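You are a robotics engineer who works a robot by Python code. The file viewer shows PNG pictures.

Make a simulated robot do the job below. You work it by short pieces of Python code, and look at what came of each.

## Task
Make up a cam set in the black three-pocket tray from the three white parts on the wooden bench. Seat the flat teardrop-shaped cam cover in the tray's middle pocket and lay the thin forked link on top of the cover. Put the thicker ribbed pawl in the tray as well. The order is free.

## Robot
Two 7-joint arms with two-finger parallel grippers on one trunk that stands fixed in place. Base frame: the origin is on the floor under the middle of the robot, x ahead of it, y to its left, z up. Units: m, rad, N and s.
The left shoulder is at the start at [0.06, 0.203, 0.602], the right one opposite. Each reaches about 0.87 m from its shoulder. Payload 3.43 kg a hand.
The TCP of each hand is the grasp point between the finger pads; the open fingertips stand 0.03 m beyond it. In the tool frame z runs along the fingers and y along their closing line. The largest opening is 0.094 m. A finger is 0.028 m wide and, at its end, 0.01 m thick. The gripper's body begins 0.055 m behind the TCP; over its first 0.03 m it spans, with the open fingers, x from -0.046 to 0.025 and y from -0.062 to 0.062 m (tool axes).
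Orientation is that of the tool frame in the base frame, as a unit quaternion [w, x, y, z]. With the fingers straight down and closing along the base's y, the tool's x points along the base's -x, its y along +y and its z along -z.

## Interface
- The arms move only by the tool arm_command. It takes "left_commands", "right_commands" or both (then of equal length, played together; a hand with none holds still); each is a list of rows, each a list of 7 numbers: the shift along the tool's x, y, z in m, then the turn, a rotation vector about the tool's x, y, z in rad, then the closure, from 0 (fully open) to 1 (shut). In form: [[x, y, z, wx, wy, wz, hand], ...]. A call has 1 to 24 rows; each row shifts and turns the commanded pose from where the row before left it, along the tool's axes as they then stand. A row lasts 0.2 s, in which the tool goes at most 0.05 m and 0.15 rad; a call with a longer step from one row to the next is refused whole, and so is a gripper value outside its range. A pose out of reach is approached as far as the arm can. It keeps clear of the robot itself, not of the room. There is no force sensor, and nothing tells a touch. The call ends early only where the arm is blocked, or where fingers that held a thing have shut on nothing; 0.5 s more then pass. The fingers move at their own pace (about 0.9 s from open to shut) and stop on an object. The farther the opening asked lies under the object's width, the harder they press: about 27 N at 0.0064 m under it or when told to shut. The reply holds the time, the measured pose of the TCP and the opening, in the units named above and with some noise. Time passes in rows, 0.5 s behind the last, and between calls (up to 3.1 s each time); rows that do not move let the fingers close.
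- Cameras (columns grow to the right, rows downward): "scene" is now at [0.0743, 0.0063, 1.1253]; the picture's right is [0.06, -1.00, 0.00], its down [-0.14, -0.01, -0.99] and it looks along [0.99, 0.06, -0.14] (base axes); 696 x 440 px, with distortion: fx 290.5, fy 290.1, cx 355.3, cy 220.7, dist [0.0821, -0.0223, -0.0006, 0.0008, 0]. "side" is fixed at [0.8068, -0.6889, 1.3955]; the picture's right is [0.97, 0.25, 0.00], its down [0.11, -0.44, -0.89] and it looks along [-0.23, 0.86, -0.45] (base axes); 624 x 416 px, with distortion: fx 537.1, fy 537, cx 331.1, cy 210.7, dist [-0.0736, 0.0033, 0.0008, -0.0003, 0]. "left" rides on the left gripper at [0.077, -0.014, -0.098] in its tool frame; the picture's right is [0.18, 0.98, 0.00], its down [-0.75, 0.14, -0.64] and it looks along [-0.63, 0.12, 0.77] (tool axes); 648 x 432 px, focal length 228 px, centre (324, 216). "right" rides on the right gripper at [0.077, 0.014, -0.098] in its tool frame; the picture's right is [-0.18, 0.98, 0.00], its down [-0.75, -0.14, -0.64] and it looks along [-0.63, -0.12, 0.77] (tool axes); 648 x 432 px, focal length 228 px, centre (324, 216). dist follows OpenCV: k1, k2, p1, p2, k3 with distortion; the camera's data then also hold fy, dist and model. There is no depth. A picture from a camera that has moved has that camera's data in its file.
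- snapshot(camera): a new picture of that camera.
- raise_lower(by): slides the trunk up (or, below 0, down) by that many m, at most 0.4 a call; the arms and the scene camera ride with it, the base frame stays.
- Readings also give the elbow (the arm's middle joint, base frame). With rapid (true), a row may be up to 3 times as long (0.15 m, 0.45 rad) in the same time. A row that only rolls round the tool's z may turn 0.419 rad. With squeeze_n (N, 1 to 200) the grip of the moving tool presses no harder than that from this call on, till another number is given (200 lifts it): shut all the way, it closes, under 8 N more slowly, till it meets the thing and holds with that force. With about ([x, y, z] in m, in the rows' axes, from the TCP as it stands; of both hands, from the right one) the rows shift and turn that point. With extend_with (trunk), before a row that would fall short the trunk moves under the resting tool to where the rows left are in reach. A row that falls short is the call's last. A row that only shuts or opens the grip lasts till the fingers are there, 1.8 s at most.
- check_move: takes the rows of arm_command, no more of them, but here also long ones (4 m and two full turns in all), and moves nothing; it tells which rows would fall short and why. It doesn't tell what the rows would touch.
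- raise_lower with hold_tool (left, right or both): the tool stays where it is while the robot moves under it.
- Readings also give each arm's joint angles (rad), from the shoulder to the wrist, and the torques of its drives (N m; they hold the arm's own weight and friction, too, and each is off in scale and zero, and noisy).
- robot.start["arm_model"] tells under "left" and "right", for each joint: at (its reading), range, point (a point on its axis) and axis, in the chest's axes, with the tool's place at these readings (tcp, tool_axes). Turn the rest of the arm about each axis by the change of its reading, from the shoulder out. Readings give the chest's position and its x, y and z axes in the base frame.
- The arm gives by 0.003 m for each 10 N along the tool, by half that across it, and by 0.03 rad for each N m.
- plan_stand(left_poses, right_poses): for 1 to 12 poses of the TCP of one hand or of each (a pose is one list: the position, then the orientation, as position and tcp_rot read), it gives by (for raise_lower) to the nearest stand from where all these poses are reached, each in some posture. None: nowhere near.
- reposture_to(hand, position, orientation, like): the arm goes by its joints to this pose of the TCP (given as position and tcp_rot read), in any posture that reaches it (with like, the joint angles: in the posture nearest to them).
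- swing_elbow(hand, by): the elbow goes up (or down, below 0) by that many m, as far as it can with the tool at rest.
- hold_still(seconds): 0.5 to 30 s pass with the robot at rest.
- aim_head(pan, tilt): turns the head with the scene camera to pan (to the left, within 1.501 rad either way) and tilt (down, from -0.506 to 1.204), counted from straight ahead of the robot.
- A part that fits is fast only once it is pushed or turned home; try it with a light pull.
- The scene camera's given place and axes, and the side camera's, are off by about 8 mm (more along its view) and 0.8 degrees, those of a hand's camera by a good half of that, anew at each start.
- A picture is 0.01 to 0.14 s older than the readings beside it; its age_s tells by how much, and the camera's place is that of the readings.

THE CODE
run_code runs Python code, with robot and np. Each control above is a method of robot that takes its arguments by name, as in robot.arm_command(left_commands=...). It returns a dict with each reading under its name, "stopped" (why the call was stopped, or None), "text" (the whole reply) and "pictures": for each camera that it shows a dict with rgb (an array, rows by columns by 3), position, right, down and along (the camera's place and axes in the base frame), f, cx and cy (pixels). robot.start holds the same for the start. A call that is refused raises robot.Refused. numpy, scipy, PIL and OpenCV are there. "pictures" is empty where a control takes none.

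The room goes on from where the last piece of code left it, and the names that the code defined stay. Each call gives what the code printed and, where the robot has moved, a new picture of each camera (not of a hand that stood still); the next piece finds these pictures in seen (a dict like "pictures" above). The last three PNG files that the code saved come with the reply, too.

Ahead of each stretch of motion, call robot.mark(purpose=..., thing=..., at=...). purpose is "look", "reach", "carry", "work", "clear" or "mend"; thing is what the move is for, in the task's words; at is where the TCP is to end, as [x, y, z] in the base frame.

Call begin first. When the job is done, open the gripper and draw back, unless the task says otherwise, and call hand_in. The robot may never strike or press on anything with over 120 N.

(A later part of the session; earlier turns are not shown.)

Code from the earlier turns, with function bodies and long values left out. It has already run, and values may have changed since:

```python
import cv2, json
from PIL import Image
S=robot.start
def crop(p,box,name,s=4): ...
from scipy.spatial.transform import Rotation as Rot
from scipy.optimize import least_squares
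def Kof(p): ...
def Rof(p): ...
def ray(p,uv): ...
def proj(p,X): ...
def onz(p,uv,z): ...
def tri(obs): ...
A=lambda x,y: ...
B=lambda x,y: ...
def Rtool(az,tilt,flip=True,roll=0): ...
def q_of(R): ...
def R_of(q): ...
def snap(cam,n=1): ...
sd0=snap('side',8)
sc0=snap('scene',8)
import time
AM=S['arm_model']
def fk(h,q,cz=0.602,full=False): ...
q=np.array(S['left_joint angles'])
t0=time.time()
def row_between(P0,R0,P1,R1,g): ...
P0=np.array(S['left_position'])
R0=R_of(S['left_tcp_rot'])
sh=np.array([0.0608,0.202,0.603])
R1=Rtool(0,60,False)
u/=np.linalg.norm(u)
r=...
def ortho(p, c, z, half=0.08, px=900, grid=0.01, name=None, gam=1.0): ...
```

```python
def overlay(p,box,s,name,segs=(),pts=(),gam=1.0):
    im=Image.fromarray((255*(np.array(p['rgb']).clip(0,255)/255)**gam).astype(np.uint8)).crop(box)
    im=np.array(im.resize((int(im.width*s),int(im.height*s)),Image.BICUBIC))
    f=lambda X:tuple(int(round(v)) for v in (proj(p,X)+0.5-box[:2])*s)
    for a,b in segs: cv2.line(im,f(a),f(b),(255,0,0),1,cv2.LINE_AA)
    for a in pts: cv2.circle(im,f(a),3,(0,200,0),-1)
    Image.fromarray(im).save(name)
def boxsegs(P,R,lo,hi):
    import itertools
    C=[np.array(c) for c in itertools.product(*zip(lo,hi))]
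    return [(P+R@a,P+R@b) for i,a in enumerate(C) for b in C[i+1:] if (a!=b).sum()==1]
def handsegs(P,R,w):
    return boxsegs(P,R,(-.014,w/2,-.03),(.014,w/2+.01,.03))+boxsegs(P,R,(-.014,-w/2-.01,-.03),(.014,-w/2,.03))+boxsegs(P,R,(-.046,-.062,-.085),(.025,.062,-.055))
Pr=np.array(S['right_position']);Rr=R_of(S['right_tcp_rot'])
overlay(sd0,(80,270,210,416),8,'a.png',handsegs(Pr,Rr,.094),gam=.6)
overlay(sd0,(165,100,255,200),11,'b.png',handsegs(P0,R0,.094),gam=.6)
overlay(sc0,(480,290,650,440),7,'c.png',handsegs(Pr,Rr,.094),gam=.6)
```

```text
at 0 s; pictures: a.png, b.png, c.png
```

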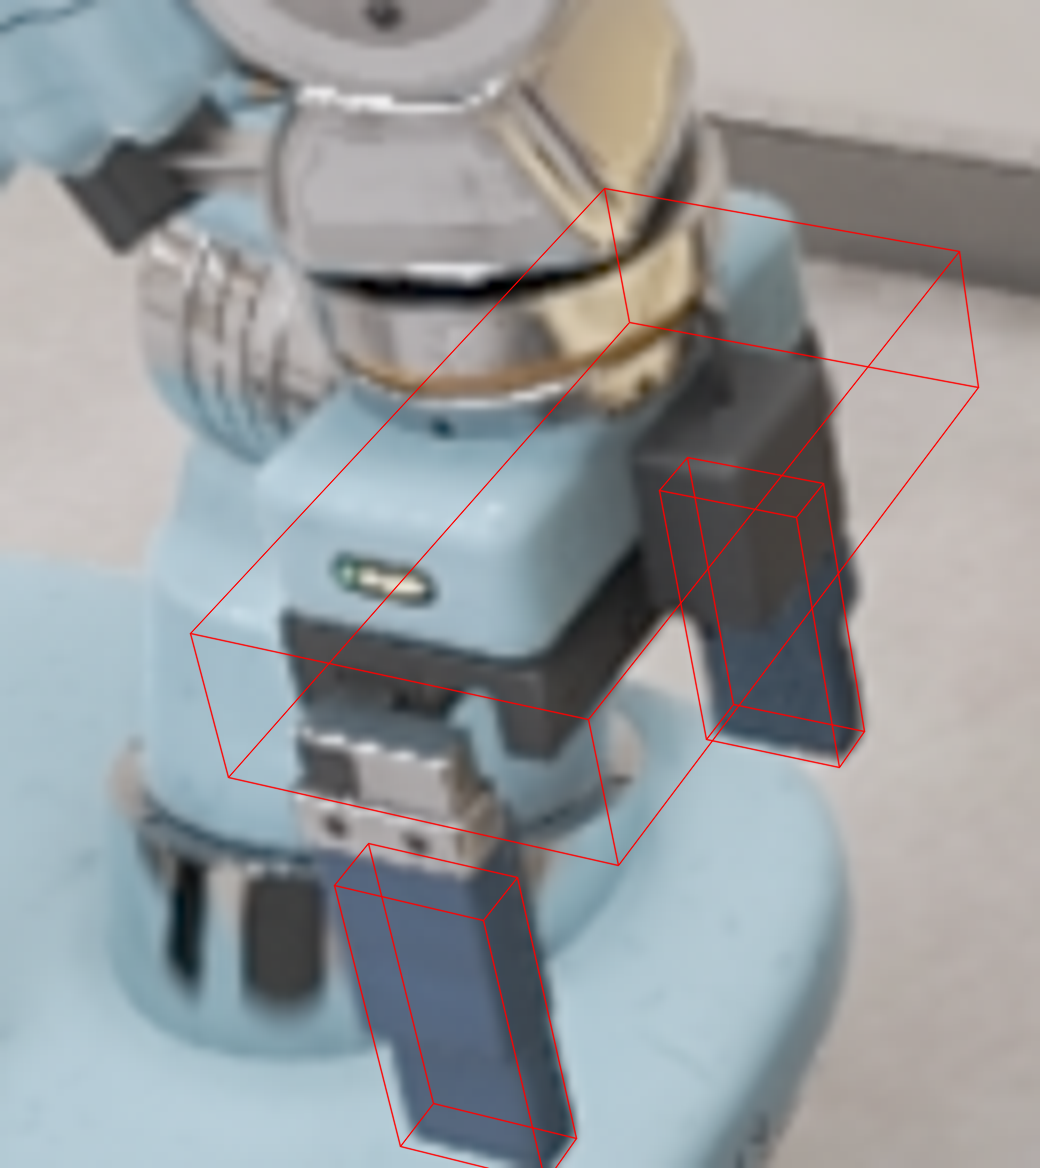

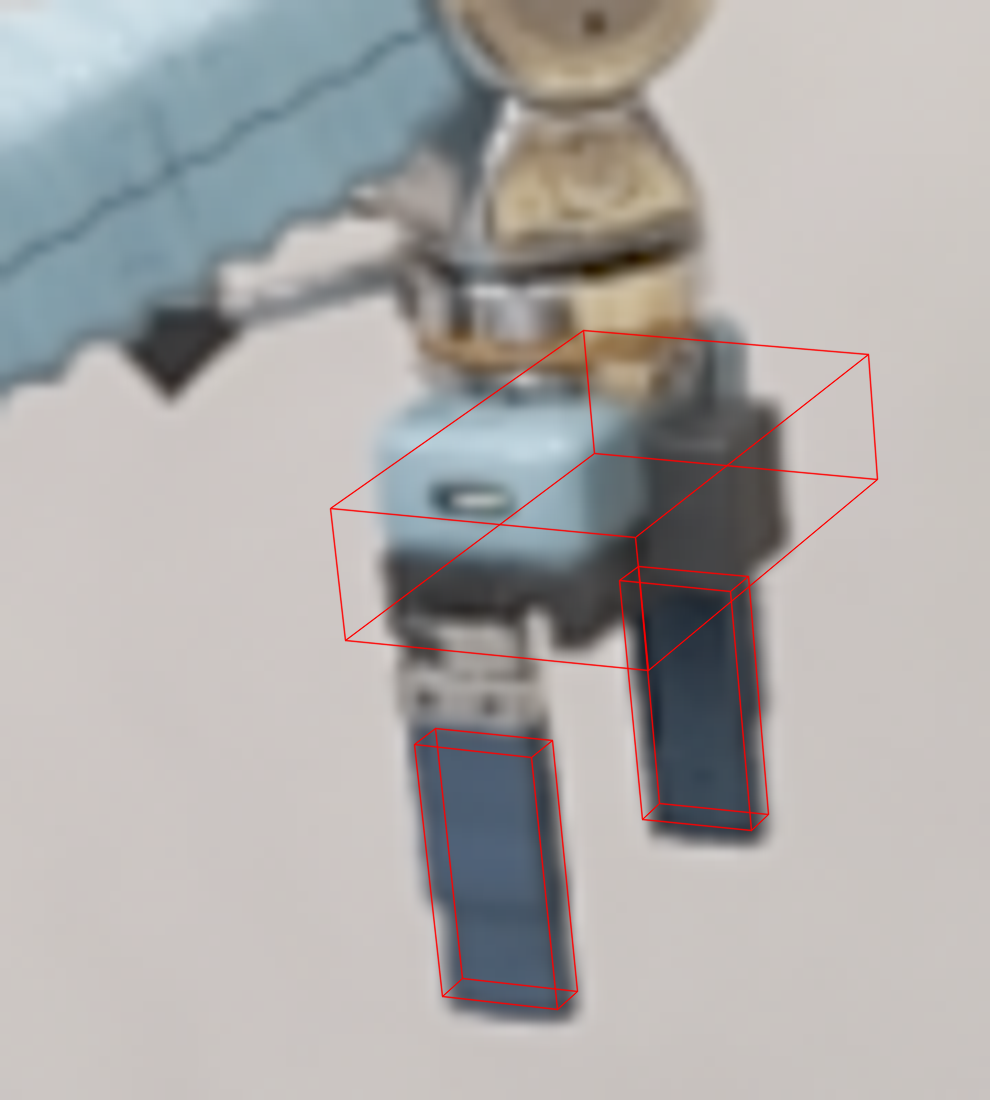

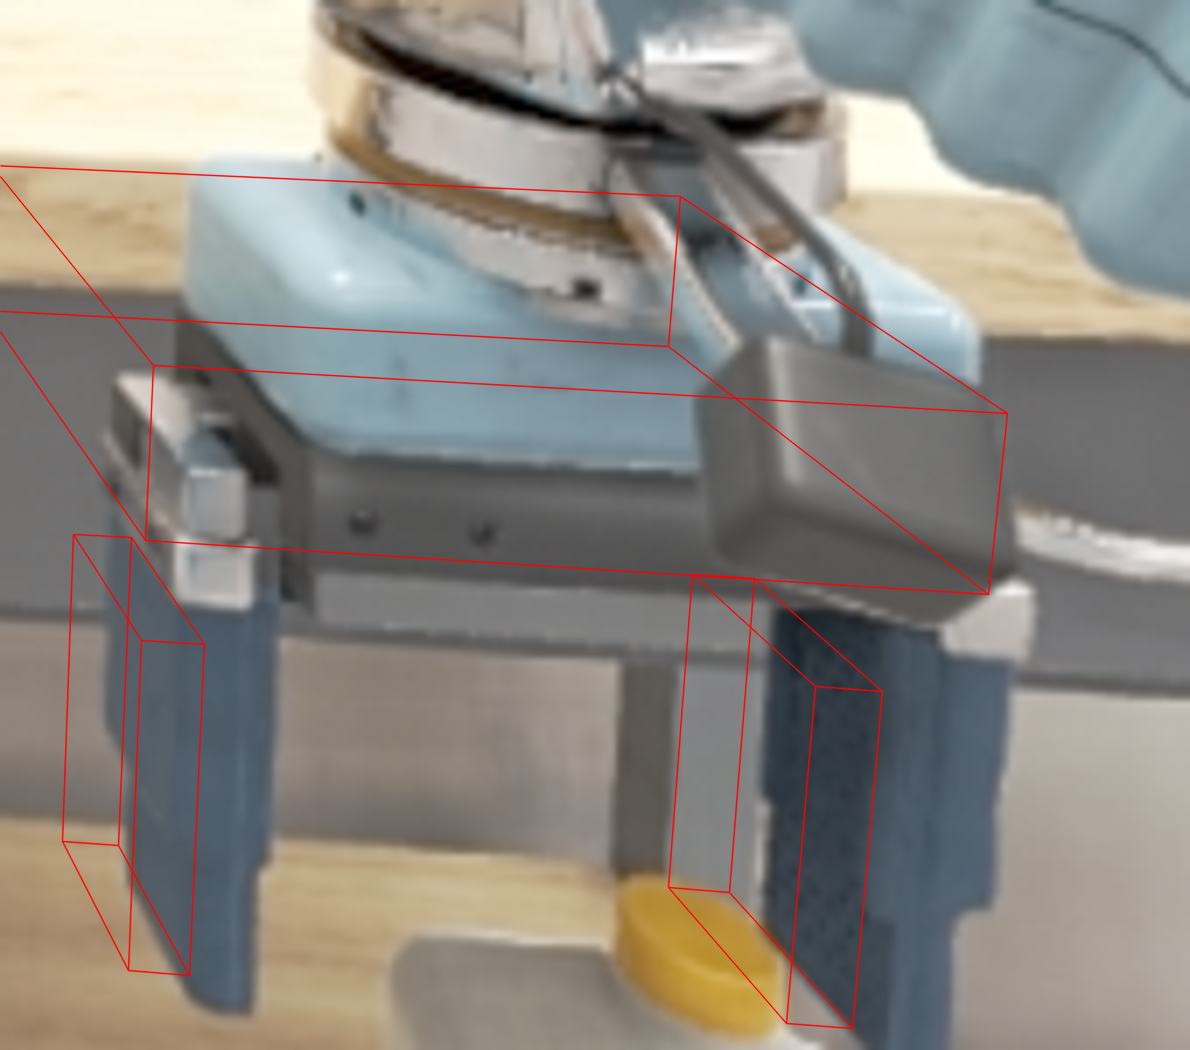

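```python
CORN=np.array([-0.014,0,0.03])   # lower fingertip corner, camera on top
def pose_c(c,az,tilt):
    R=Rtool(az,tilt,True);return np.array(c,float)-R@CORN,R
CZ=0.695
def swivel(pts):
    s,e,w=pts[1],pts[3],pts[5];a=(w-s)/np.linalg.norm(w-s)
    up=np.array([0,0,1.])-a*a[2];up/=np.linalg.norm(up);lf=np.cross(up,a)
    return np.arctan2((e-s)@lf,(e-s)@up)
def ik(h,P,R,q0,sw=None,cz=CZ):
    def f(q):
        p,r,pts,_=fk(h,q,cz,True)
        e=np.r_[(p-P)*5,Rot.from_matrix(R.T@r).as_rotvec()]
        return np.r_[e,0.05*(swivel(pts)-np.radians(sw))] if sw is not None else np.r_[e,0.003*(q-q0)]
    s=least_squares(f,q0);return s.x,np.abs(s.fun[:6]).max()
def wd(P,R,cz=CZ): return np.linalg.norm(P-0.207*R[:,2]-np.array([0.0608,0.202,cz+0.001]))
keys={'view':((0.73,0.36,0.975),0,61),'cpick':((0.784,0.37,0.904),-3,61),'cabove':((0.811,0.158,0.925),3,61),'cplace':((0.811,0.158,0.907),3,61),'lpick':((0.786,0.015,0.903),-25,61),'lplace':((0.743,0.21,0.912),-24,61),'ppick':((0.662,-0.116,0.913),-66,67),'pplace':((0.766,0.11,0.916),22,67)}
for sw,j5 in ((60,2.0),(60,-2.0),(85,2),(85,-2)):
    q=np.array([0.3,0.9,0.,0.6,j5,-1.0,0])
    print('swivel',sw)
    for k,(c,az,t) in keys.items():
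        P,R=pose_c(c,az,t);q,e=ik('left',P,R,q,sw);print(' ',k,round(wd(P,R),3),q.round(2),round(e,4))
print(np.degrees(swivel(fk('left',S['left_joint angles'],full=True)[2])))
for uv in ((381,147),(238,415)): print(onz(sd0,uv,0.9))
```

```text
swivel 60
  view 0.64 [ 0.4   0.55  0.89  0.75  2.24 -0.96  0.06] 0.0
  cpick 0.646 [ 0.39  0.71  0.84  0.67  2.3  -0.85 -0.07] 0.0
  cabove 0.657 [-0.13  0.9   0.75  0.48  1.81 -1.01  0.42] 0.0
  cplace 0.648 [-0.04  0.86  0.79  0.65  1.74 -0.97  0.53] 0.0
  lpick 0.646 [-0.11  0.89  0.8   0.67  2.15 -0.85  0.09] 0.0
  lplace 0.612 [ 0.42  0.61  0.98  1.01  2.45 -0.79 -0.17] 0.0
  ppick 0.62 [-0.03  0.81  0.89  0.95  2.89 -0.8  -0.66] 0.0
  pplace 0.627 [-0.14  0.86  0.87  0.88  1.22 -1.29  1.12] 0.0
swivel 60
  view 0.64 [ 0.4   0.55  0.89  0.75 -4.04 -0.96  0.06] 0.0
  cpick 0.646 [ 0.39  0.71  0.84  0.67 -3.98 -0.85 -0.07] 0.0
  cabove 0.657 [-0.13  0.9   0.75  0.48 -4.48 -1.01  0.42] 0.0
  cplace 0.648 [-0.04  0.86  0.79  0.65 -4.54 -0.97  0.53] 0.0
  lpick 0.646 [-0.11  0.89  0.8   0.67 -4.13 -0.85  0.09] 0.0
  lplace 0.612 [ 0.42  0.61  0.98  1.01 -3.83 -0.79 -0.17] 0.0
  ppick 0.62 [-0.03  0.81  0.89  0.95 -3.39 -0.8  -0.66] 0.0
  pplace 0.627 [-0.14  0.86  0.87  0.88 -5.06 -1.29  1.12] 0.0
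swivel 85
  view 0.64 [ 0.51  0.69  1.39  0.75  1.8  -1.11  0.14] 0.0
  cpick 0.646 [ 0.49  0.83  1.32  0.67  1.84 -0.98  0.01] 0.0
  cabove 0.657 [-0.06  0.98  1.21  0.48  1.38 -1.12  0.42] 0.0
  cplace 0.648 [ 0.04  0.97  1.26  0.65  1.33 -1.11  0.52] 0.0
  lpick 0.646 [-0.03  1.01  1.27  0.67  1.7  -0.99  0.15] 0.0
  lplace 0.612 [ 0.53  0.8   1.45  1.01  1.97 -0.97 -0.  ] 0.0
  ppick 0.62 [ 0.08  0.99  1.35  0.95  2.35 -0.91 -0.42] 0.0
  pplace 0.627 [-0.04  1.02  1.33  0.88  0.85 -1.45  1.02] 0.0
swivel 85
  view 0.64 [ 0.51  0.69  1.39  0.75 -4.49 -1.11  0.14] 0.0
  cpick 0.646 [ 0.49  0.83  1.32  0.67 -4.45 -0.98  0.01] 0.0
  cabove 0.657 [-0.06  0.98  1.21  0.48 -4.9  -1.12  0.42] 0.0
  cplace 0.648 [ 0.04  0.97  1.26  0.65 -4.95 -1.11  0.52] 0.0
  lpick 0.646 [-0.03  1.01  1.27  0.67 -4.58 -0.99  0.15] 0.0
  lplace 0.612 [ 0.53  0.8   1.45  1.01 -4.32 -0.97 -0.  ] 0.0
  ppick 0.62 [ 0.08  0.99  1.35  0.95 -3.93 -0.91 -0.42] 0.0
  pplace 0.627 [-0.04  1.02  1.33  0.88 -5.43 -1.45  1.02] 0.0
9.721591305359693
[0.59247056 0.66343359 0.9       ]
[ 0.58752855 -0.2821319   0.9       ]
at 0 s; pictures: none, as the robot has not moved
```

```python
lh0=snap('left',4)
Pv,Rv=pose_c((0.715,0.35,0.985),-2,61)
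qv,e=ik('left',Pv,Rv,np.array([0.45,0.6,1.2,0.75,2,-1,0.1]),78)
print(Pv,wd(Pv,Rv),qv.round(2),e)
qs=np.array(S['left_joint angles']);Ps=fk('left',qs,CZ)[0];u=(Pv-Ps)/np.linalg.norm(Pv-Ps)
for s in np.linspace(0,1,11):
    P,R=fk('left',qs+(qv-qs)*s,CZ);d=P-Ps
    print(round(s,1),P.round(3),R[:,2].round(2),np.linalg.norm(d-u*(d@u)).round(3))
robot.mark(purpose='reach',thing='cam cover',at=[float(v) for v in Pv])
r=robot.raise_lower(by=0.093);print(r['text'])
```

```text
[0.69556059 0.35067884 1.01178896] 0.634946621492453 [ 0.54  0.62  1.3   0.81  1.95 -1.07  0.12] 1.6653345369377348e-15
0.0 [0.223 0.437 0.98 ] [ 0. -0. -1.] 0.0
0.1 [0.338 0.439 0.988] [ 0.37 -0.02 -0.93] 0.023
0.2 [0.439 0.415 1.026] [ 0.69 -0.14 -0.71] 0.036
0.3 [0.514 0.385 1.087] [ 0.89 -0.26 -0.38] 0.087
0.4 [0.559 0.369 1.155] [ 0.95 -0.3  -0.02] 0.152
0.5 [0.585 0.377 1.209] [ 0.94 -0.22  0.28] 0.204
0.6 [0.606 0.405 1.232] [ 0.91 -0.03  0.41] 0.229
0.7 [0.633 0.433 1.214] [0.92 0.17 0.36] 0.218
0.8 [0.664 0.44  1.16 ] [0.95 0.27 0.14] 0.173
0.9 [0.69  0.413 1.086] [ 0.96  0.2  -0.18] 0.096
1.0 [0.696 0.351 1.012] [ 0.87 -0.03 -0.48] 0.0
time_s: 1.7
left_position: [0.225, 0.4381, 0.9768]
left_tcp_rot: [-0.002, 0.0, 1.0, 0.0]
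left_width: 0.0941
left_joint angles: [1.213, -0.396, 0.412, 1.325, -0.089, 1.925, -0.852]
left_joint torques: [-0.64, -6.01, 0.92, -5.7, -0.07, 0.08, 0.01]
left_elbow: [0.0385, 0.219, 1.0385]
right_position: [0.4236, -0.2024, 0.9485]
right_tcp_rot: [-0.001, 0.0, 1.0, 0.0]
right_width: 0.0939
right_joint angles: [-0.431, 0.169, -0.024, 1.194, -0.335, 1.904, 0.316]
right_joint torques: [-4.81, -9.86, 2.35, -6.67, 0.07, 0.17, -0.05]
right_elbow: [0.1445, -0.2819, 1.0211]
trunk travel left (down, up): [-0.25, 0.0]
chest position: [0.0018, -0.0003, 0.6934]
chest axes: [[1.0, 0.0, -0.0014], [0.0, 1.0, -0.0003], [0.0014, 0.0003, 1.0]]
head pan, tilt: [0.058, 0.136]
at 2 s; pictures: scene, right, left, side
```

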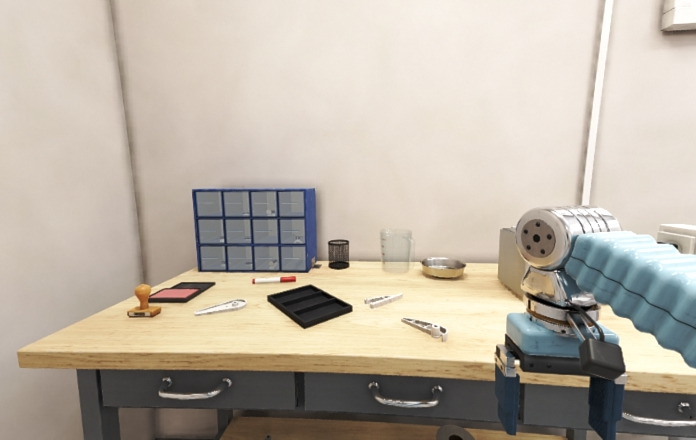

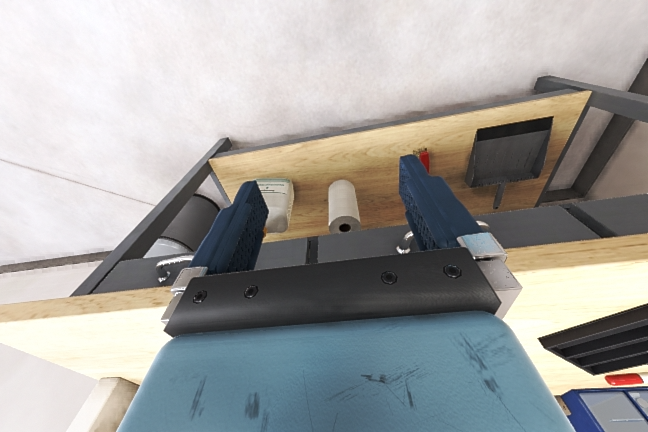

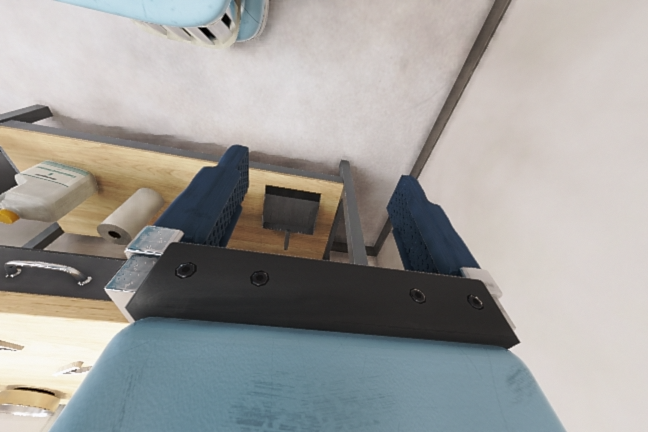

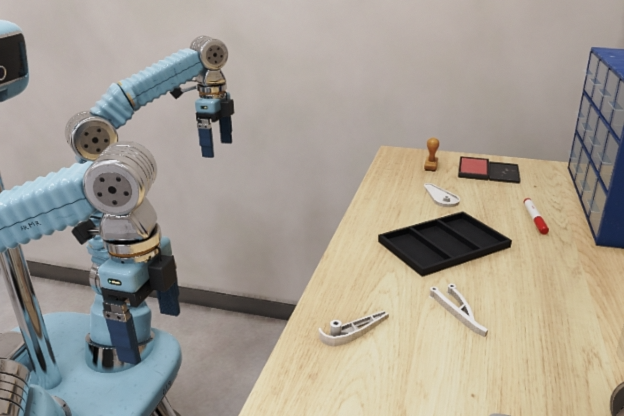

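```python
CZ=0.6934
last=r
sd1=snap('side',8); sc1=snap('scene',8); st1=r
qs=np.array(r['left_joint angles']);Ps=fk('left',qs,CZ)[0]
for c,az,t in (((0.715,0.35,0.985),-2,61),((0.70,0.35,1.02),-2,61),((0.68,0.35,1.04),-2,61),((0.69,0.35,1.0),-2,55),((0.66,0.35,1.02),-2,52),((0.66,0.35,1.06),-2,61),((0.70,0.35,1.02),10,61),((0.69,0.35,1.02),-12,61)):
  for sw in (70,85):
    Pv,Rv=pose_c(c,az,t)
    qv,e=ik('left',Pv,Rv,np.array([0.45,0.6,1.2,0.75,2,-1,0.1]),sw,CZ)
    u=(Pv-Ps)/np.linalg.norm(Pv-Ps);D=np.array([fk('left',qs+(qv-qs)*s,CZ)[0]-Ps for s in np.linspace(0,1,21)])
    print(c,az,t,sw,round(wd(Pv,Rv,CZ),3),qv.round(2),np.linalg.norm(D-np.outer(D@u,u),axis=1).max().round(3))
```

```text
(0.715, 0.35, 0.985) -2 61 70 0.636 [ 0.5   0.57  1.14  0.8   2.09 -1.03  0.09] 0.234
(0.715, 0.35, 0.985) -2 61 85 0.636 [ 0.55  0.66  1.42  0.8   1.83 -1.12  0.14] 0.229
(0.7, 0.35, 1.02) -2 61 70 0.649 [ 0.37  0.55  1.04  0.64  2.16 -1.12  0.01] 0.254
(0.7, 0.35, 1.02) -2 61 85 0.649 [ 0.42  0.62  1.33  0.64  1.89 -1.2   0.05] 0.252
(0.68, 0.35, 1.04) -2 61 70 0.65 [ 0.36  0.51  1.03  0.62  2.18 -1.17 -0.  ] 0.253
(0.68, 0.35, 1.04) -2 61 85 0.65 [ 0.42  0.58  1.33  0.62  1.92 -1.24  0.04] 0.249
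(0.69, 0.35, 1.0) -2 55 70 0.652 [ 0.33  0.57  1.01  0.59  2.16 -1.24 -0.01] 0.276
(0.69, 0.35, 1.0) -2 55 85 0.652 [ 0.39  0.63  1.3   0.59  1.9  -1.31  0.03] 0.274
(0.66, 0.35, 1.02) -2 52 70 0.659 [ 0.23  0.54  0.93  0.47  2.2  -1.38 -0.06] 0.296
(0.66, 0.35, 1.02) -2 52 85 0.659 [ 0.29  0.59  1.23  0.47  1.94 -1.43 -0.03] 0.295
(0.66, 0.35, 1.06) -2 61 70 0.653 [ 0.34  0.47  1.01  0.59  2.21 -1.21 -0.02] 0.254
(0.66, 0.35, 1.06) -2 61 85 0.653 [ 0.4   0.54  1.31  0.59  1.95 -1.28  0.02] 0.25
(0.7, 0.35, 1.02) 10 61 70 0.643 [ 0.34  0.55  1.08  0.72  1.86 -1.15  0.32] 0.234
(0.7, 0.35, 1.02) 10 61 85 0.643 [ 0.39  0.63  1.37  0.72  1.61 -1.25  0.34] 0.234
(0.69, 0.35, 1.02) -12 61 70 0.655 [ 0.39  0.55  1.    0.55  2.41 -1.17 -0.25] 0.275
(0.69, 0.35, 1.02) -12 61 85 0.655 [ 0.44  0.62  1.3   0.55  2.14 -1.23 -0.2 ] 0.271
at 2 s; pictures: none, as the robot has not moved
```

```python
for c,az,t in (((0.715,0.35,1.0),0,70),((0.715,0.35,1.01),3,73),((0.70,0.35,1.02),3,73),((0.70,0.35,1.03),3,76),((0.68,0.35,1.01),3,72)):
  for sw in (80,):
    Pv,Rv=pose_c(c,az,t)
    qv,e=ik('left',Pv,Rv,np.array([0.45,0.6,1.2,0.75,2,-1,0.1]),sw,CZ)
    u=(Pv-Ps)/np.linalg.norm(Pv-Ps);D=np.array([fk('left',qs+(qv-qs)*s,CZ)[0]-Ps for s in np.linspace(0,1,21)])
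    print(c,az,t,sw,round(wd(Pv,Rv,CZ),3),qv.round(2),np.linalg.norm(D-np.outer(D@u,u),axis=1).max().round(3),D[:,2].min().round(3),fk('left',qv,CZ,True)[2][3].round(2))
```

```text
(0.715, 0.35, 1.0) 0 70 80 0.61 [ 0.72  0.61  1.48  1.03  1.76 -0.91  0.32] 0.166 -0.004 [0.24 0.4  0.92]
(0.715, 0.35, 1.01) 3 73 80 0.603 [ 0.74  0.61  1.51  1.08  1.64 -0.89  0.44] 0.147 -0.005 [0.23 0.4  0.92]
(0.7, 0.35, 1.02) 3 73 80 0.599 [ 0.78  0.59  1.55  1.11  1.66 -0.91  0.45] 0.139 -0.005 [0.22 0.4  0.93]
(0.7, 0.35, 1.03) 3 76 80 0.595 [ 0.81  0.58  1.58  1.13  1.62 -0.86  0.48] 0.125 -0.006 [0.22 0.4  0.93]
(0.68, 0.35, 1.01) 3 72 80 0.582 [ 0.9   0.57  1.65  1.22  1.64 -0.92  0.5 ] 0.121 -0.008 [0.2  0.42 0.93]
at 2 s; pictures: none, as the robot has not moved
```

```python
Pv,Rv=pose_c((0.715,0.35,1.0),0,70)
qv,e=ik('left',Pv,Rv,np.array([0.45,0.6,1.2,0.75,2,-1,0.1]),80,CZ)
robot.mark(purpose='reach',thing='cam cover',at=[float(v) for v in Pv])
r=robot.reposture_to(hand='left',position=[float(v) for v in Pv],orientation=q_of(Rv),like=[float(v) for v in qv])
print(r['text']);last=r
print(Pv,q_of(Rv))
```

```text
time_s: 6.5
left_position: [0.6923, 0.3498, 1.023]
left_tcp_rot: [-0.002, 0.82, 0.0, 0.572]
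left_width: 0.0941
left_joint angles: [-0.431, 0.356, -0.689, 1.023, 0.298, 0.59, 2.7]
left_joint torques: [-4.43, -11.16, 1.48, -7.13, 0.28, -0.69, -0.05]
left_elbow: [0.2042, 0.2699, 1.001]
right_position: [0.4235, -0.2023, 0.949]
right_tcp_rot: [-0.001, 0.0, 1.0, 0.0]
right_width: 0.0939
right_joint angles: [-0.431, 0.168, -0.023, 1.194, -0.335, 1.906, 0.318]
right_joint torques: [-4.27, -10.27, 2.24, -6.56, 0.11, 0.06, -0.02]
right_elbow: [0.1454, -0.2816, 1.0193]
trunk travel left (down, up): [-0.25, 0.0]
chest position: [0.0009, -0.0004, 0.6941]
chest axes: [[1.0, 0.0, -0.0023], [0.0, 1.0, -0.0002], [0.0023, 0.0002, 1.0]]
head pan, tilt: [0.058, 0.136]
[0.6915975 0.35      1.0234163] [0.0, 0.8191520442889919, 0.0, 0.573576436351046]
at 6 s; pictures: scene, left, side
```

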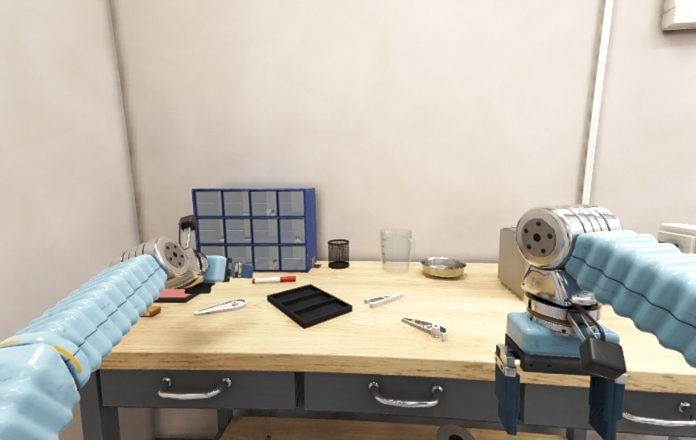

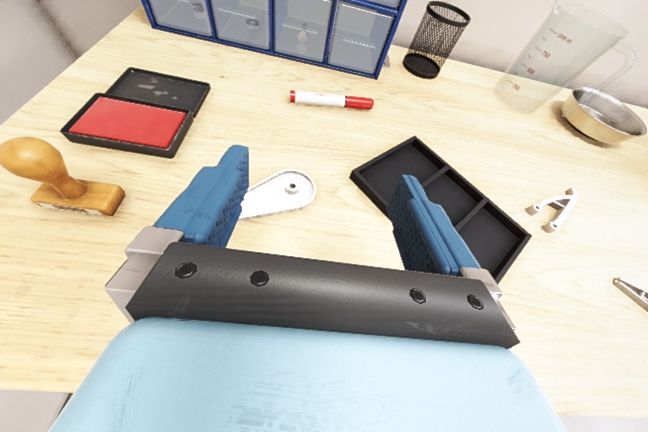

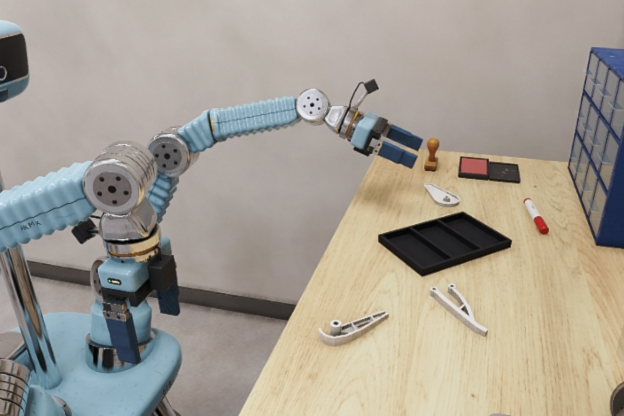

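```python
st2=last
lh2=snap('left',8); sd2=snap('side',8); sc2=snap('scene',8)
print({k:v for k,v in lh2.items() if k!='rgb'})
overlay(lh2,(200,120,440,240),6,'a.png',gam=1.5)
overlay(lh2,(335,125,648,325),5,'b.png',gam=.8)
Pl=np.array(st2['left_position']);Rl=R_of(st2['left_tcp_rot'])
overlay(sd2,(330,95,450,185),11,'c.png',handsegs(Pl,Rl,.094),gam=.6)
```

```text
{'position': array([0.6268, 0.3645, 1.1295]), 'right': array([ 0.0638, -0.983 ,  0.1724]), 'down': array([-0.8626, -0.1412, -0.4857]), 'along': array([ 0.5017, -0.1177, -0.8569]), 'f': 227.6, 'cx': 324.0, 'cy': 216.0, 'age_s': 0.03}
at 6 s; pictures: a.png, b.png, c.png
```

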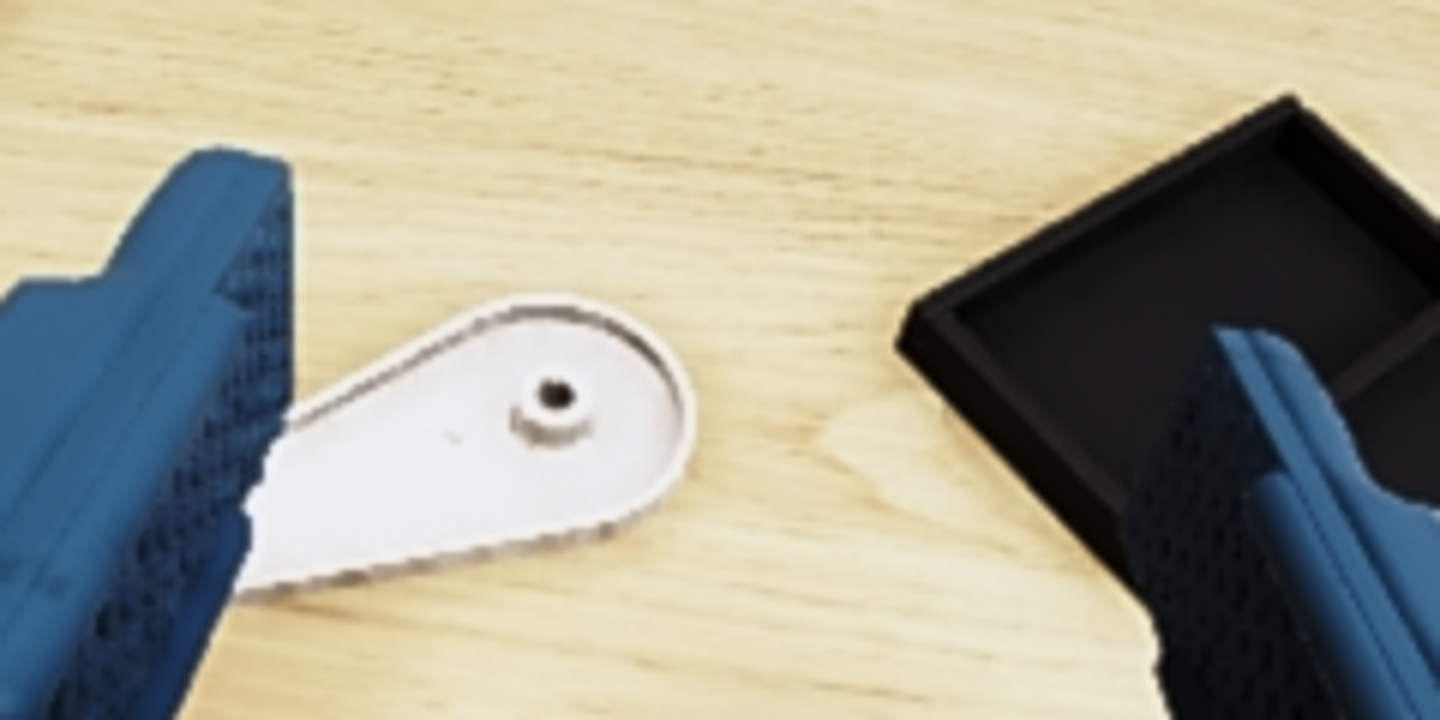

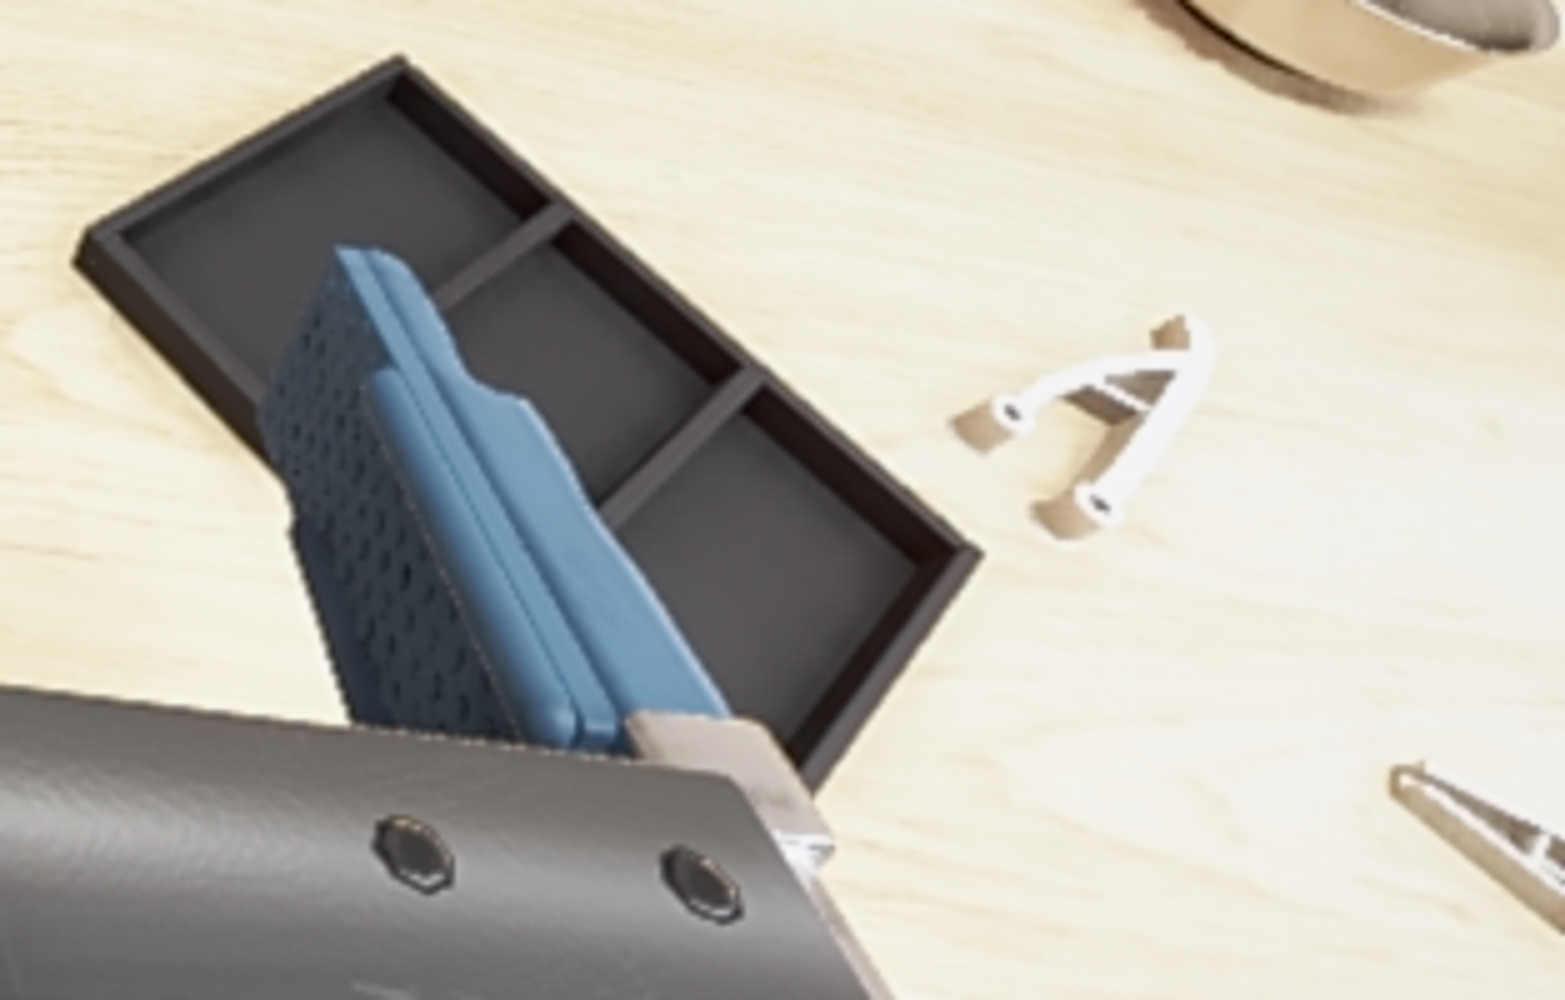

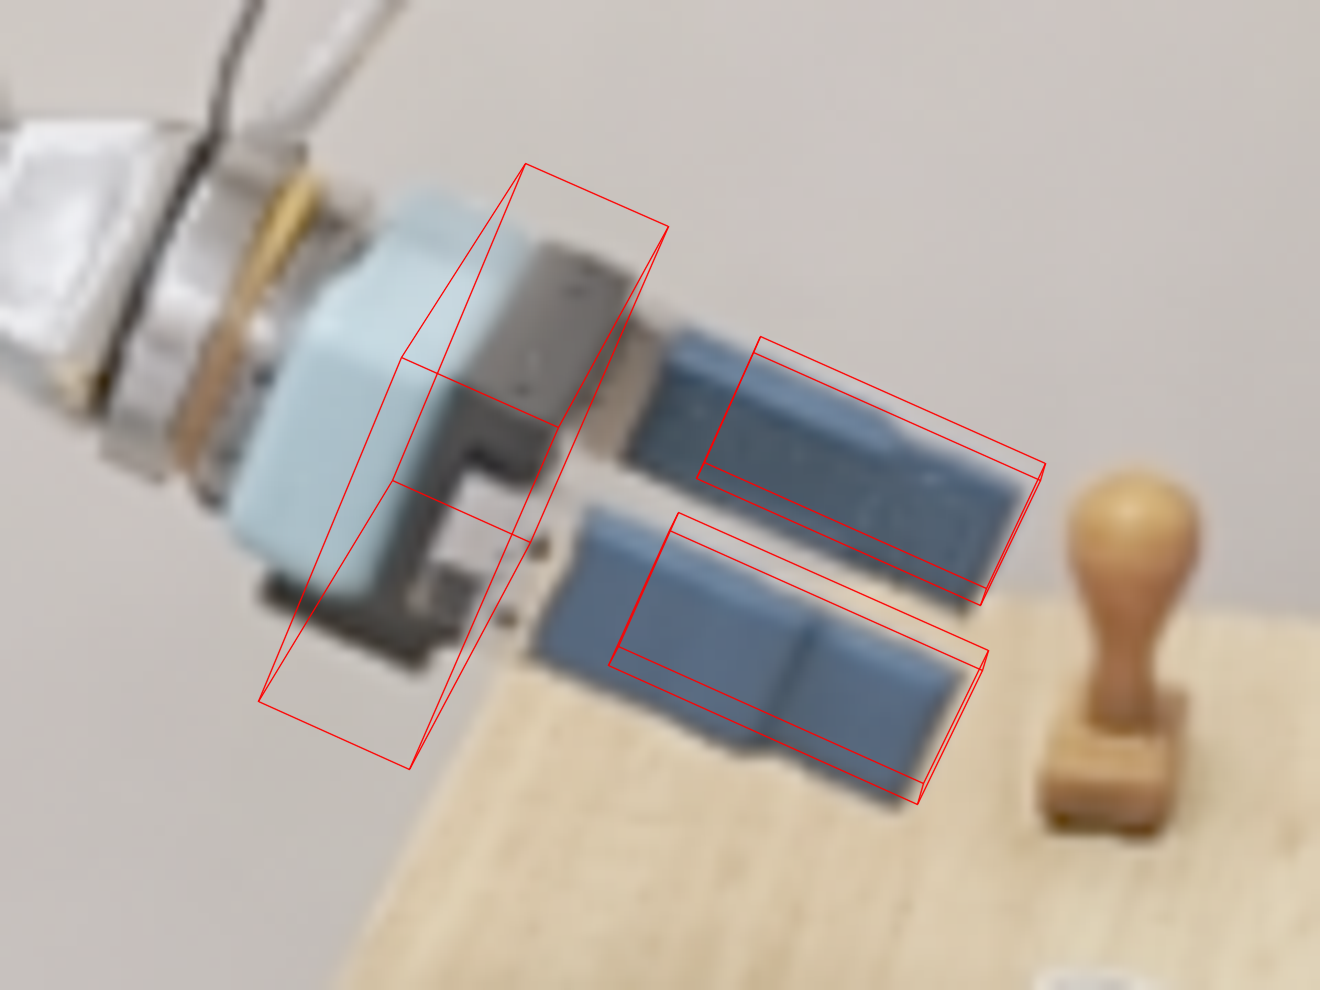

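```python
overlay(lh2,(170,130,480,290),5,'a.png',handsegs(Pl,Rl,.094)[:24],gam=.6)
overlay(sc2,(185,280,455,350),6,'b.png',gam=.8)
overlay(sd2,(370,200,520,285),10,'c.png',gam=.5)
```

```text
at 6 s; pictures: a.png, b.png, c.png
```

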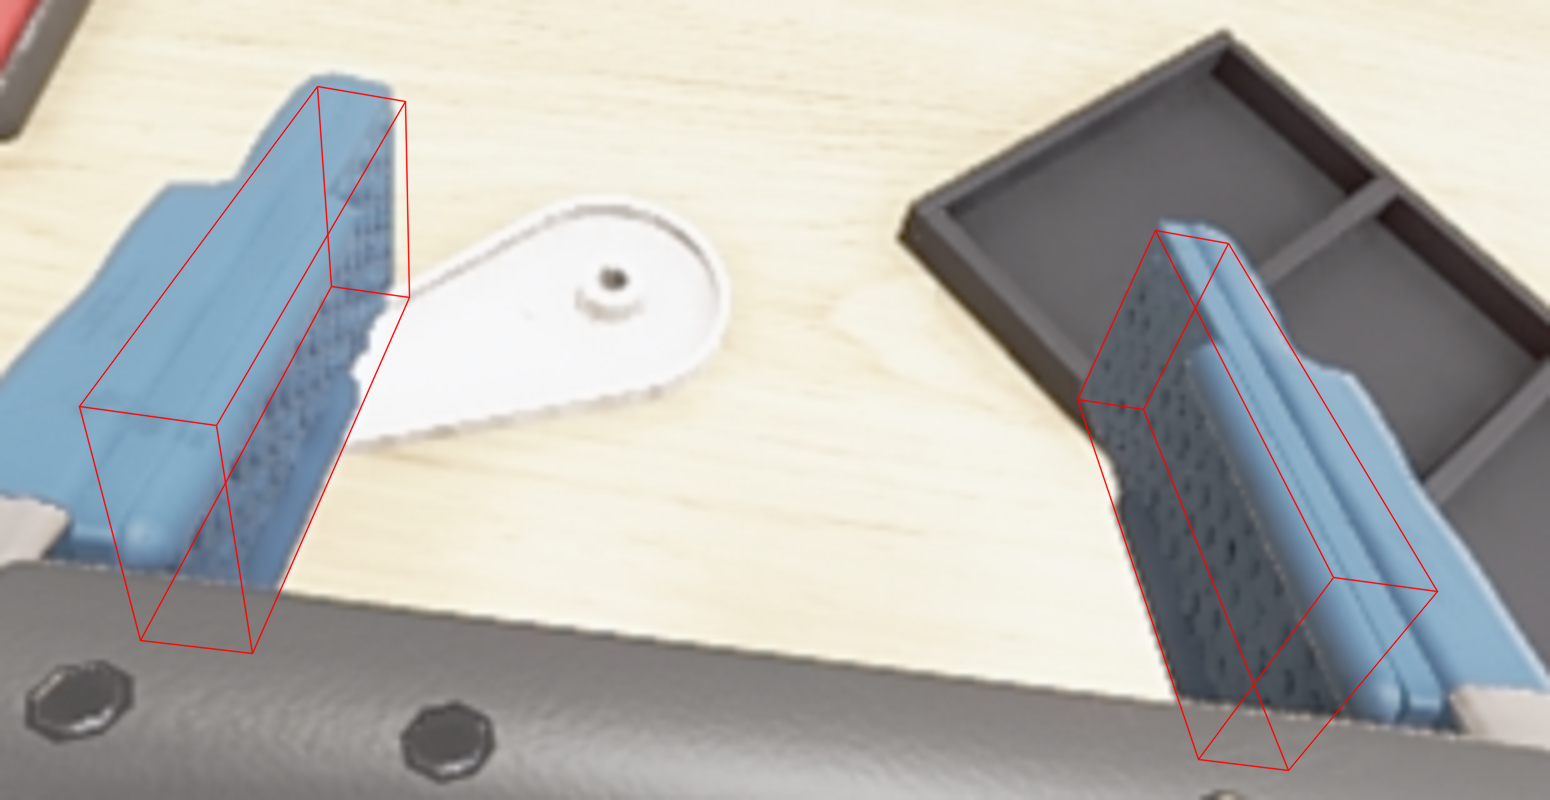

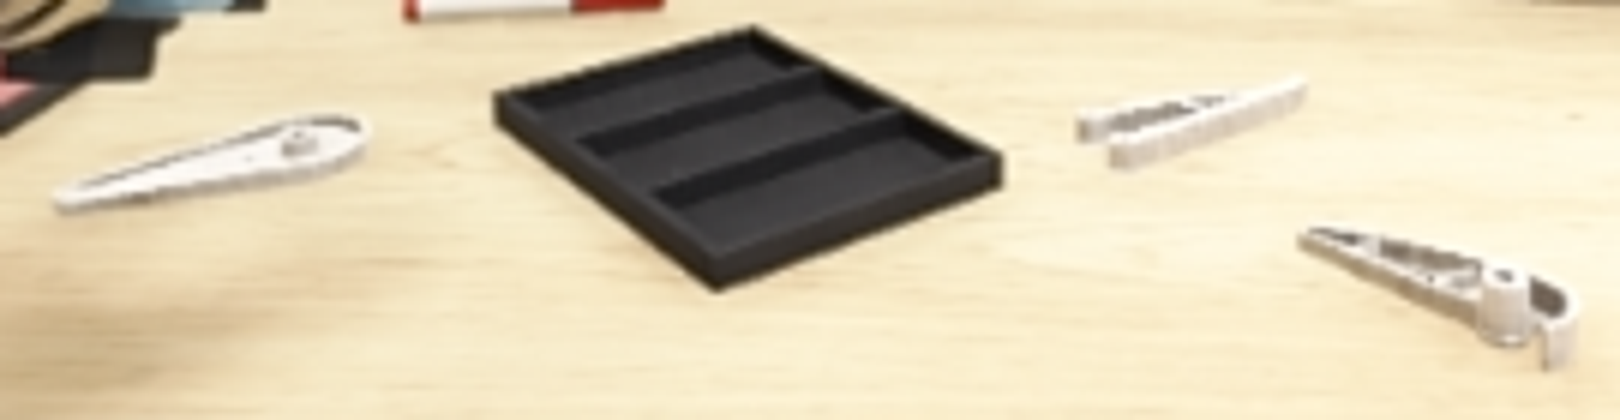

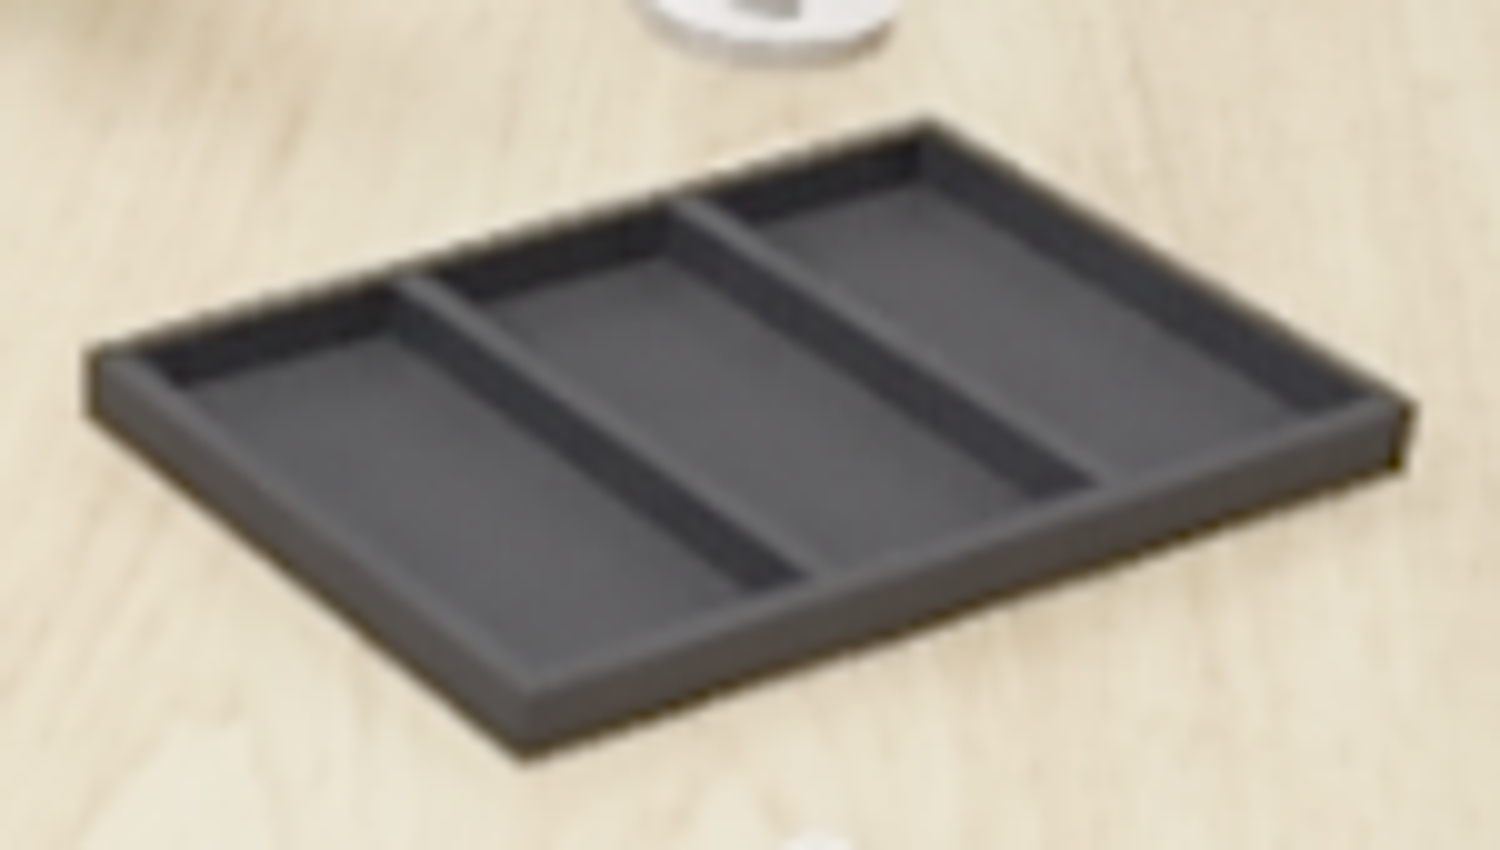

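```python
lh2['cam']='left';sd0['cam']=sd1['cam']=sd2['cam']='side';sc0['cam']=sc1['cam']=sc2['cam']='scene'
def corr(p,d=None):
    d=CAL[p['cam']] if d is None else d
    R=Rof(p);q=dict(p);q['position']=p['position']+R@d[:3];R=R@cv2.Rodrigues(np.array(d[3:6],float))[0]
    q['right'],q['down'],q['along']=R.T;return q
def U(box,s): return lambda x,y:np.array([box[0]+x/s-.5,box[1]+y/s-.5])
OBS=[]
def add(p,u,sig=0.4,**kw):
    for k,v in kw.items(): OBS.append((p,k,u(*v),sig))
def addtip(p,u,st,items,sig=0.6,h='left'):
    for (sx,sy,outer),v in items: OBS.append((p,('tip',np.array(st[h+'_position']),R_of(st[h+'_tcp_rot']),st[h+'_width'],sx,sy,outer),u(*v),sig))
u=U((170,130),5);add(lh2,u,cb=(613,279));addtip(lh2,u,st2,[((1,-1,0),(392,87)),((-1,-1,0),(393,290)),((1,1,0),(1158,219)),((-1,1,0),(1079,398))])
add(lh2,U((335,125),5),tL=(87,229),bL=(71,262),tF=(402,53),tR=(986,553),e1=(1099,503),e2=(1012,412))
add(sd2,U((370,200),10),0.3,tN=(82,352),bN=(85,412),tL=(930,113),tF=(1420,403),bF=(1406,470),tR=(522,700),bR=(523,769))
add(sc2,U((185,280),6),0.4,tL=(493,93),bL=(495,122),tF=(753,24),tR=(1003,152),bR=(1002,185),tN=(714,258),bN=(716,294),cb=(298,135),e1=(1125,146),e2=(1091,119),pb=(1504,275))
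add(sc0,U((170,230),5),0.5,tN=(668,260),tL=(481,162),tF=(699,121),tR=(911,198),bN=(668,290),pb=(1331,263))
add(sd0,U((415,175),20),0.3,cb=(634,440));add(sd0,U((310,275),8),0.3,e1=(993,111),e2=(1135,88),pb=(206,386))
addtip(sd2,U((330,95),11),st2,[((-1,1,1),(897,812)),((1,1,0),(964,672)),((-1,-1,0),(965,615)),((1,-1,0),(1020,497))])
addtip(sd0,U((165,100),11),S,[((1,-1,1),(453,1012)),((-1,-1,1),(566,1022)),((1,1,0),(652,835)),((-1,1,0),(758,845))])
addtip(sd0,U((80,270),8),S,[((1,-1,1),(412,1138)),((1,1,0),(720,737)),((-1,1,0),(840,757))],0.8,'right')
PT={'cb':[0.784,0.365,0.91],'e1':[0.786,0.012,0.911],'e2':[0.812,0.025,0.911],'pb':[0.662,-0.12,0.922]}
def traypt(T,u_,v_,z_):
    a=T[3];return np.array([T[0]+u_*np.cos(a)-v_*np.sin(a),T[1]+u_*np.sin(a)+v_*np.cos(a),T[2]+z_])
SG={'N':(-1,-1),'L':(-1,1),'F':(1,1),'R':(1,-1)}
def BA(verbose=True):
    global CAL,T,PT,TIP
    names=list(PT)
    x0=np.r_[np.zeros(18),0.791,0.178,0.9,np.radians(-47.4),0.133,0.2,0.014,0.0125,0.03,np.ravel([PT[n] for n in names])]
    def un(x): return {'side':x[:6],'scene':x[6:12],'left':x[12:18]},x[18:25],x[25:27],{n:x[27+3*i:30+3*i] for i,n in enumerate(names)}
    def res(x,show=False):
        C,T,tp,P=un(x);o=[]
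        for p,k,uv,sig in OBS:
            if isinstance(k,tuple): _,Pp,Rp,w,sx,sy,ou=k;X=Pp+Rp@np.array([sx*tp[0],sy*(w/2+0.009*ou),tp[1]])
            elif k in P:X=P[k]
            else:s=SG[k[1]];X=traypt(T,s[0]*T[4]/2,s[1]*T[5]/2,T[6]*(k[0]=='t'))
            e=proj(corr(p,C[p['cam']]),X)-uv;o+=list(e/sig)
            if show and np.abs(e/sig).max()>1.5:print(p['cam'],k if isinstance(k,str) else k[4:],e.round(2))
        pr=np.r_[[.005,.005,.008],[.009]*3]
        return np.r_[o,C['side']/pr,C['scene']/pr,C['left']/(pr*.55),(tp-[.013,.03])/[.001,.0005]]
    s=least_squares(res,x0,x_scale=0.01);CAL,T,TIP,PT=un(s.x);sg=un(np.sqrt(np.diag(np.linalg.inv(s.jac.T@s.jac))))
    if verbose:
        res(s.x,True);np.set_printoptions(precision=4,suppress=True);print('cost',s.cost,len(s.fun));print(CAL);print('T',T,np.degrees(T[3]),sg[1]);print(TIP,PT,sg[3])
BA()
```

```text
side tR [ 0.49 -0.21]
scene tR [0.29 0.68]
scene e1 [-0.52 -0.77]
scene e2 [-0.37 -0.64]
cost 27.322247348554207 120
{'side': array([ 0.0051,  0.0001, -0.0098,  0.0022, -0.0032,  0.0032]), 'scene': array([-0.004 , -0.0024,  0.0033,  0.0051, -0.009 ,  0.0023]), 'left': array([-0.0002,  0.0005,  0.0026, -0.0024,  0.0063, -0.0028])}
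T [ 0.7956  0.1842  0.9014 -0.82    0.1348  0.2022  0.0136] -46.98197827333096 [0.0007 0.0006 0.0007 0.0023 0.0005 0.0005 0.0004]
[0.014  0.0296] {'cb': array([0.7874, 0.373 , 0.9112]), 'e1': array([0.7908, 0.0179, 0.9126]), 'e2': array([0.8175, 0.0328, 0.9127]), 'pb': array([ 0.6653, -0.1147,  0.9232])} {'cb': array([0.0008, 0.0006, 0.0008]), 'e1': array([0.0009, 0.001 , 0.0008]), 'e2': array([0.0009, 0.001 , 0.0008]), 'pb': array([0.0009, 0.0012, 0.001 ])}
at 6 s; pictures: none, as the robot has not moved
```

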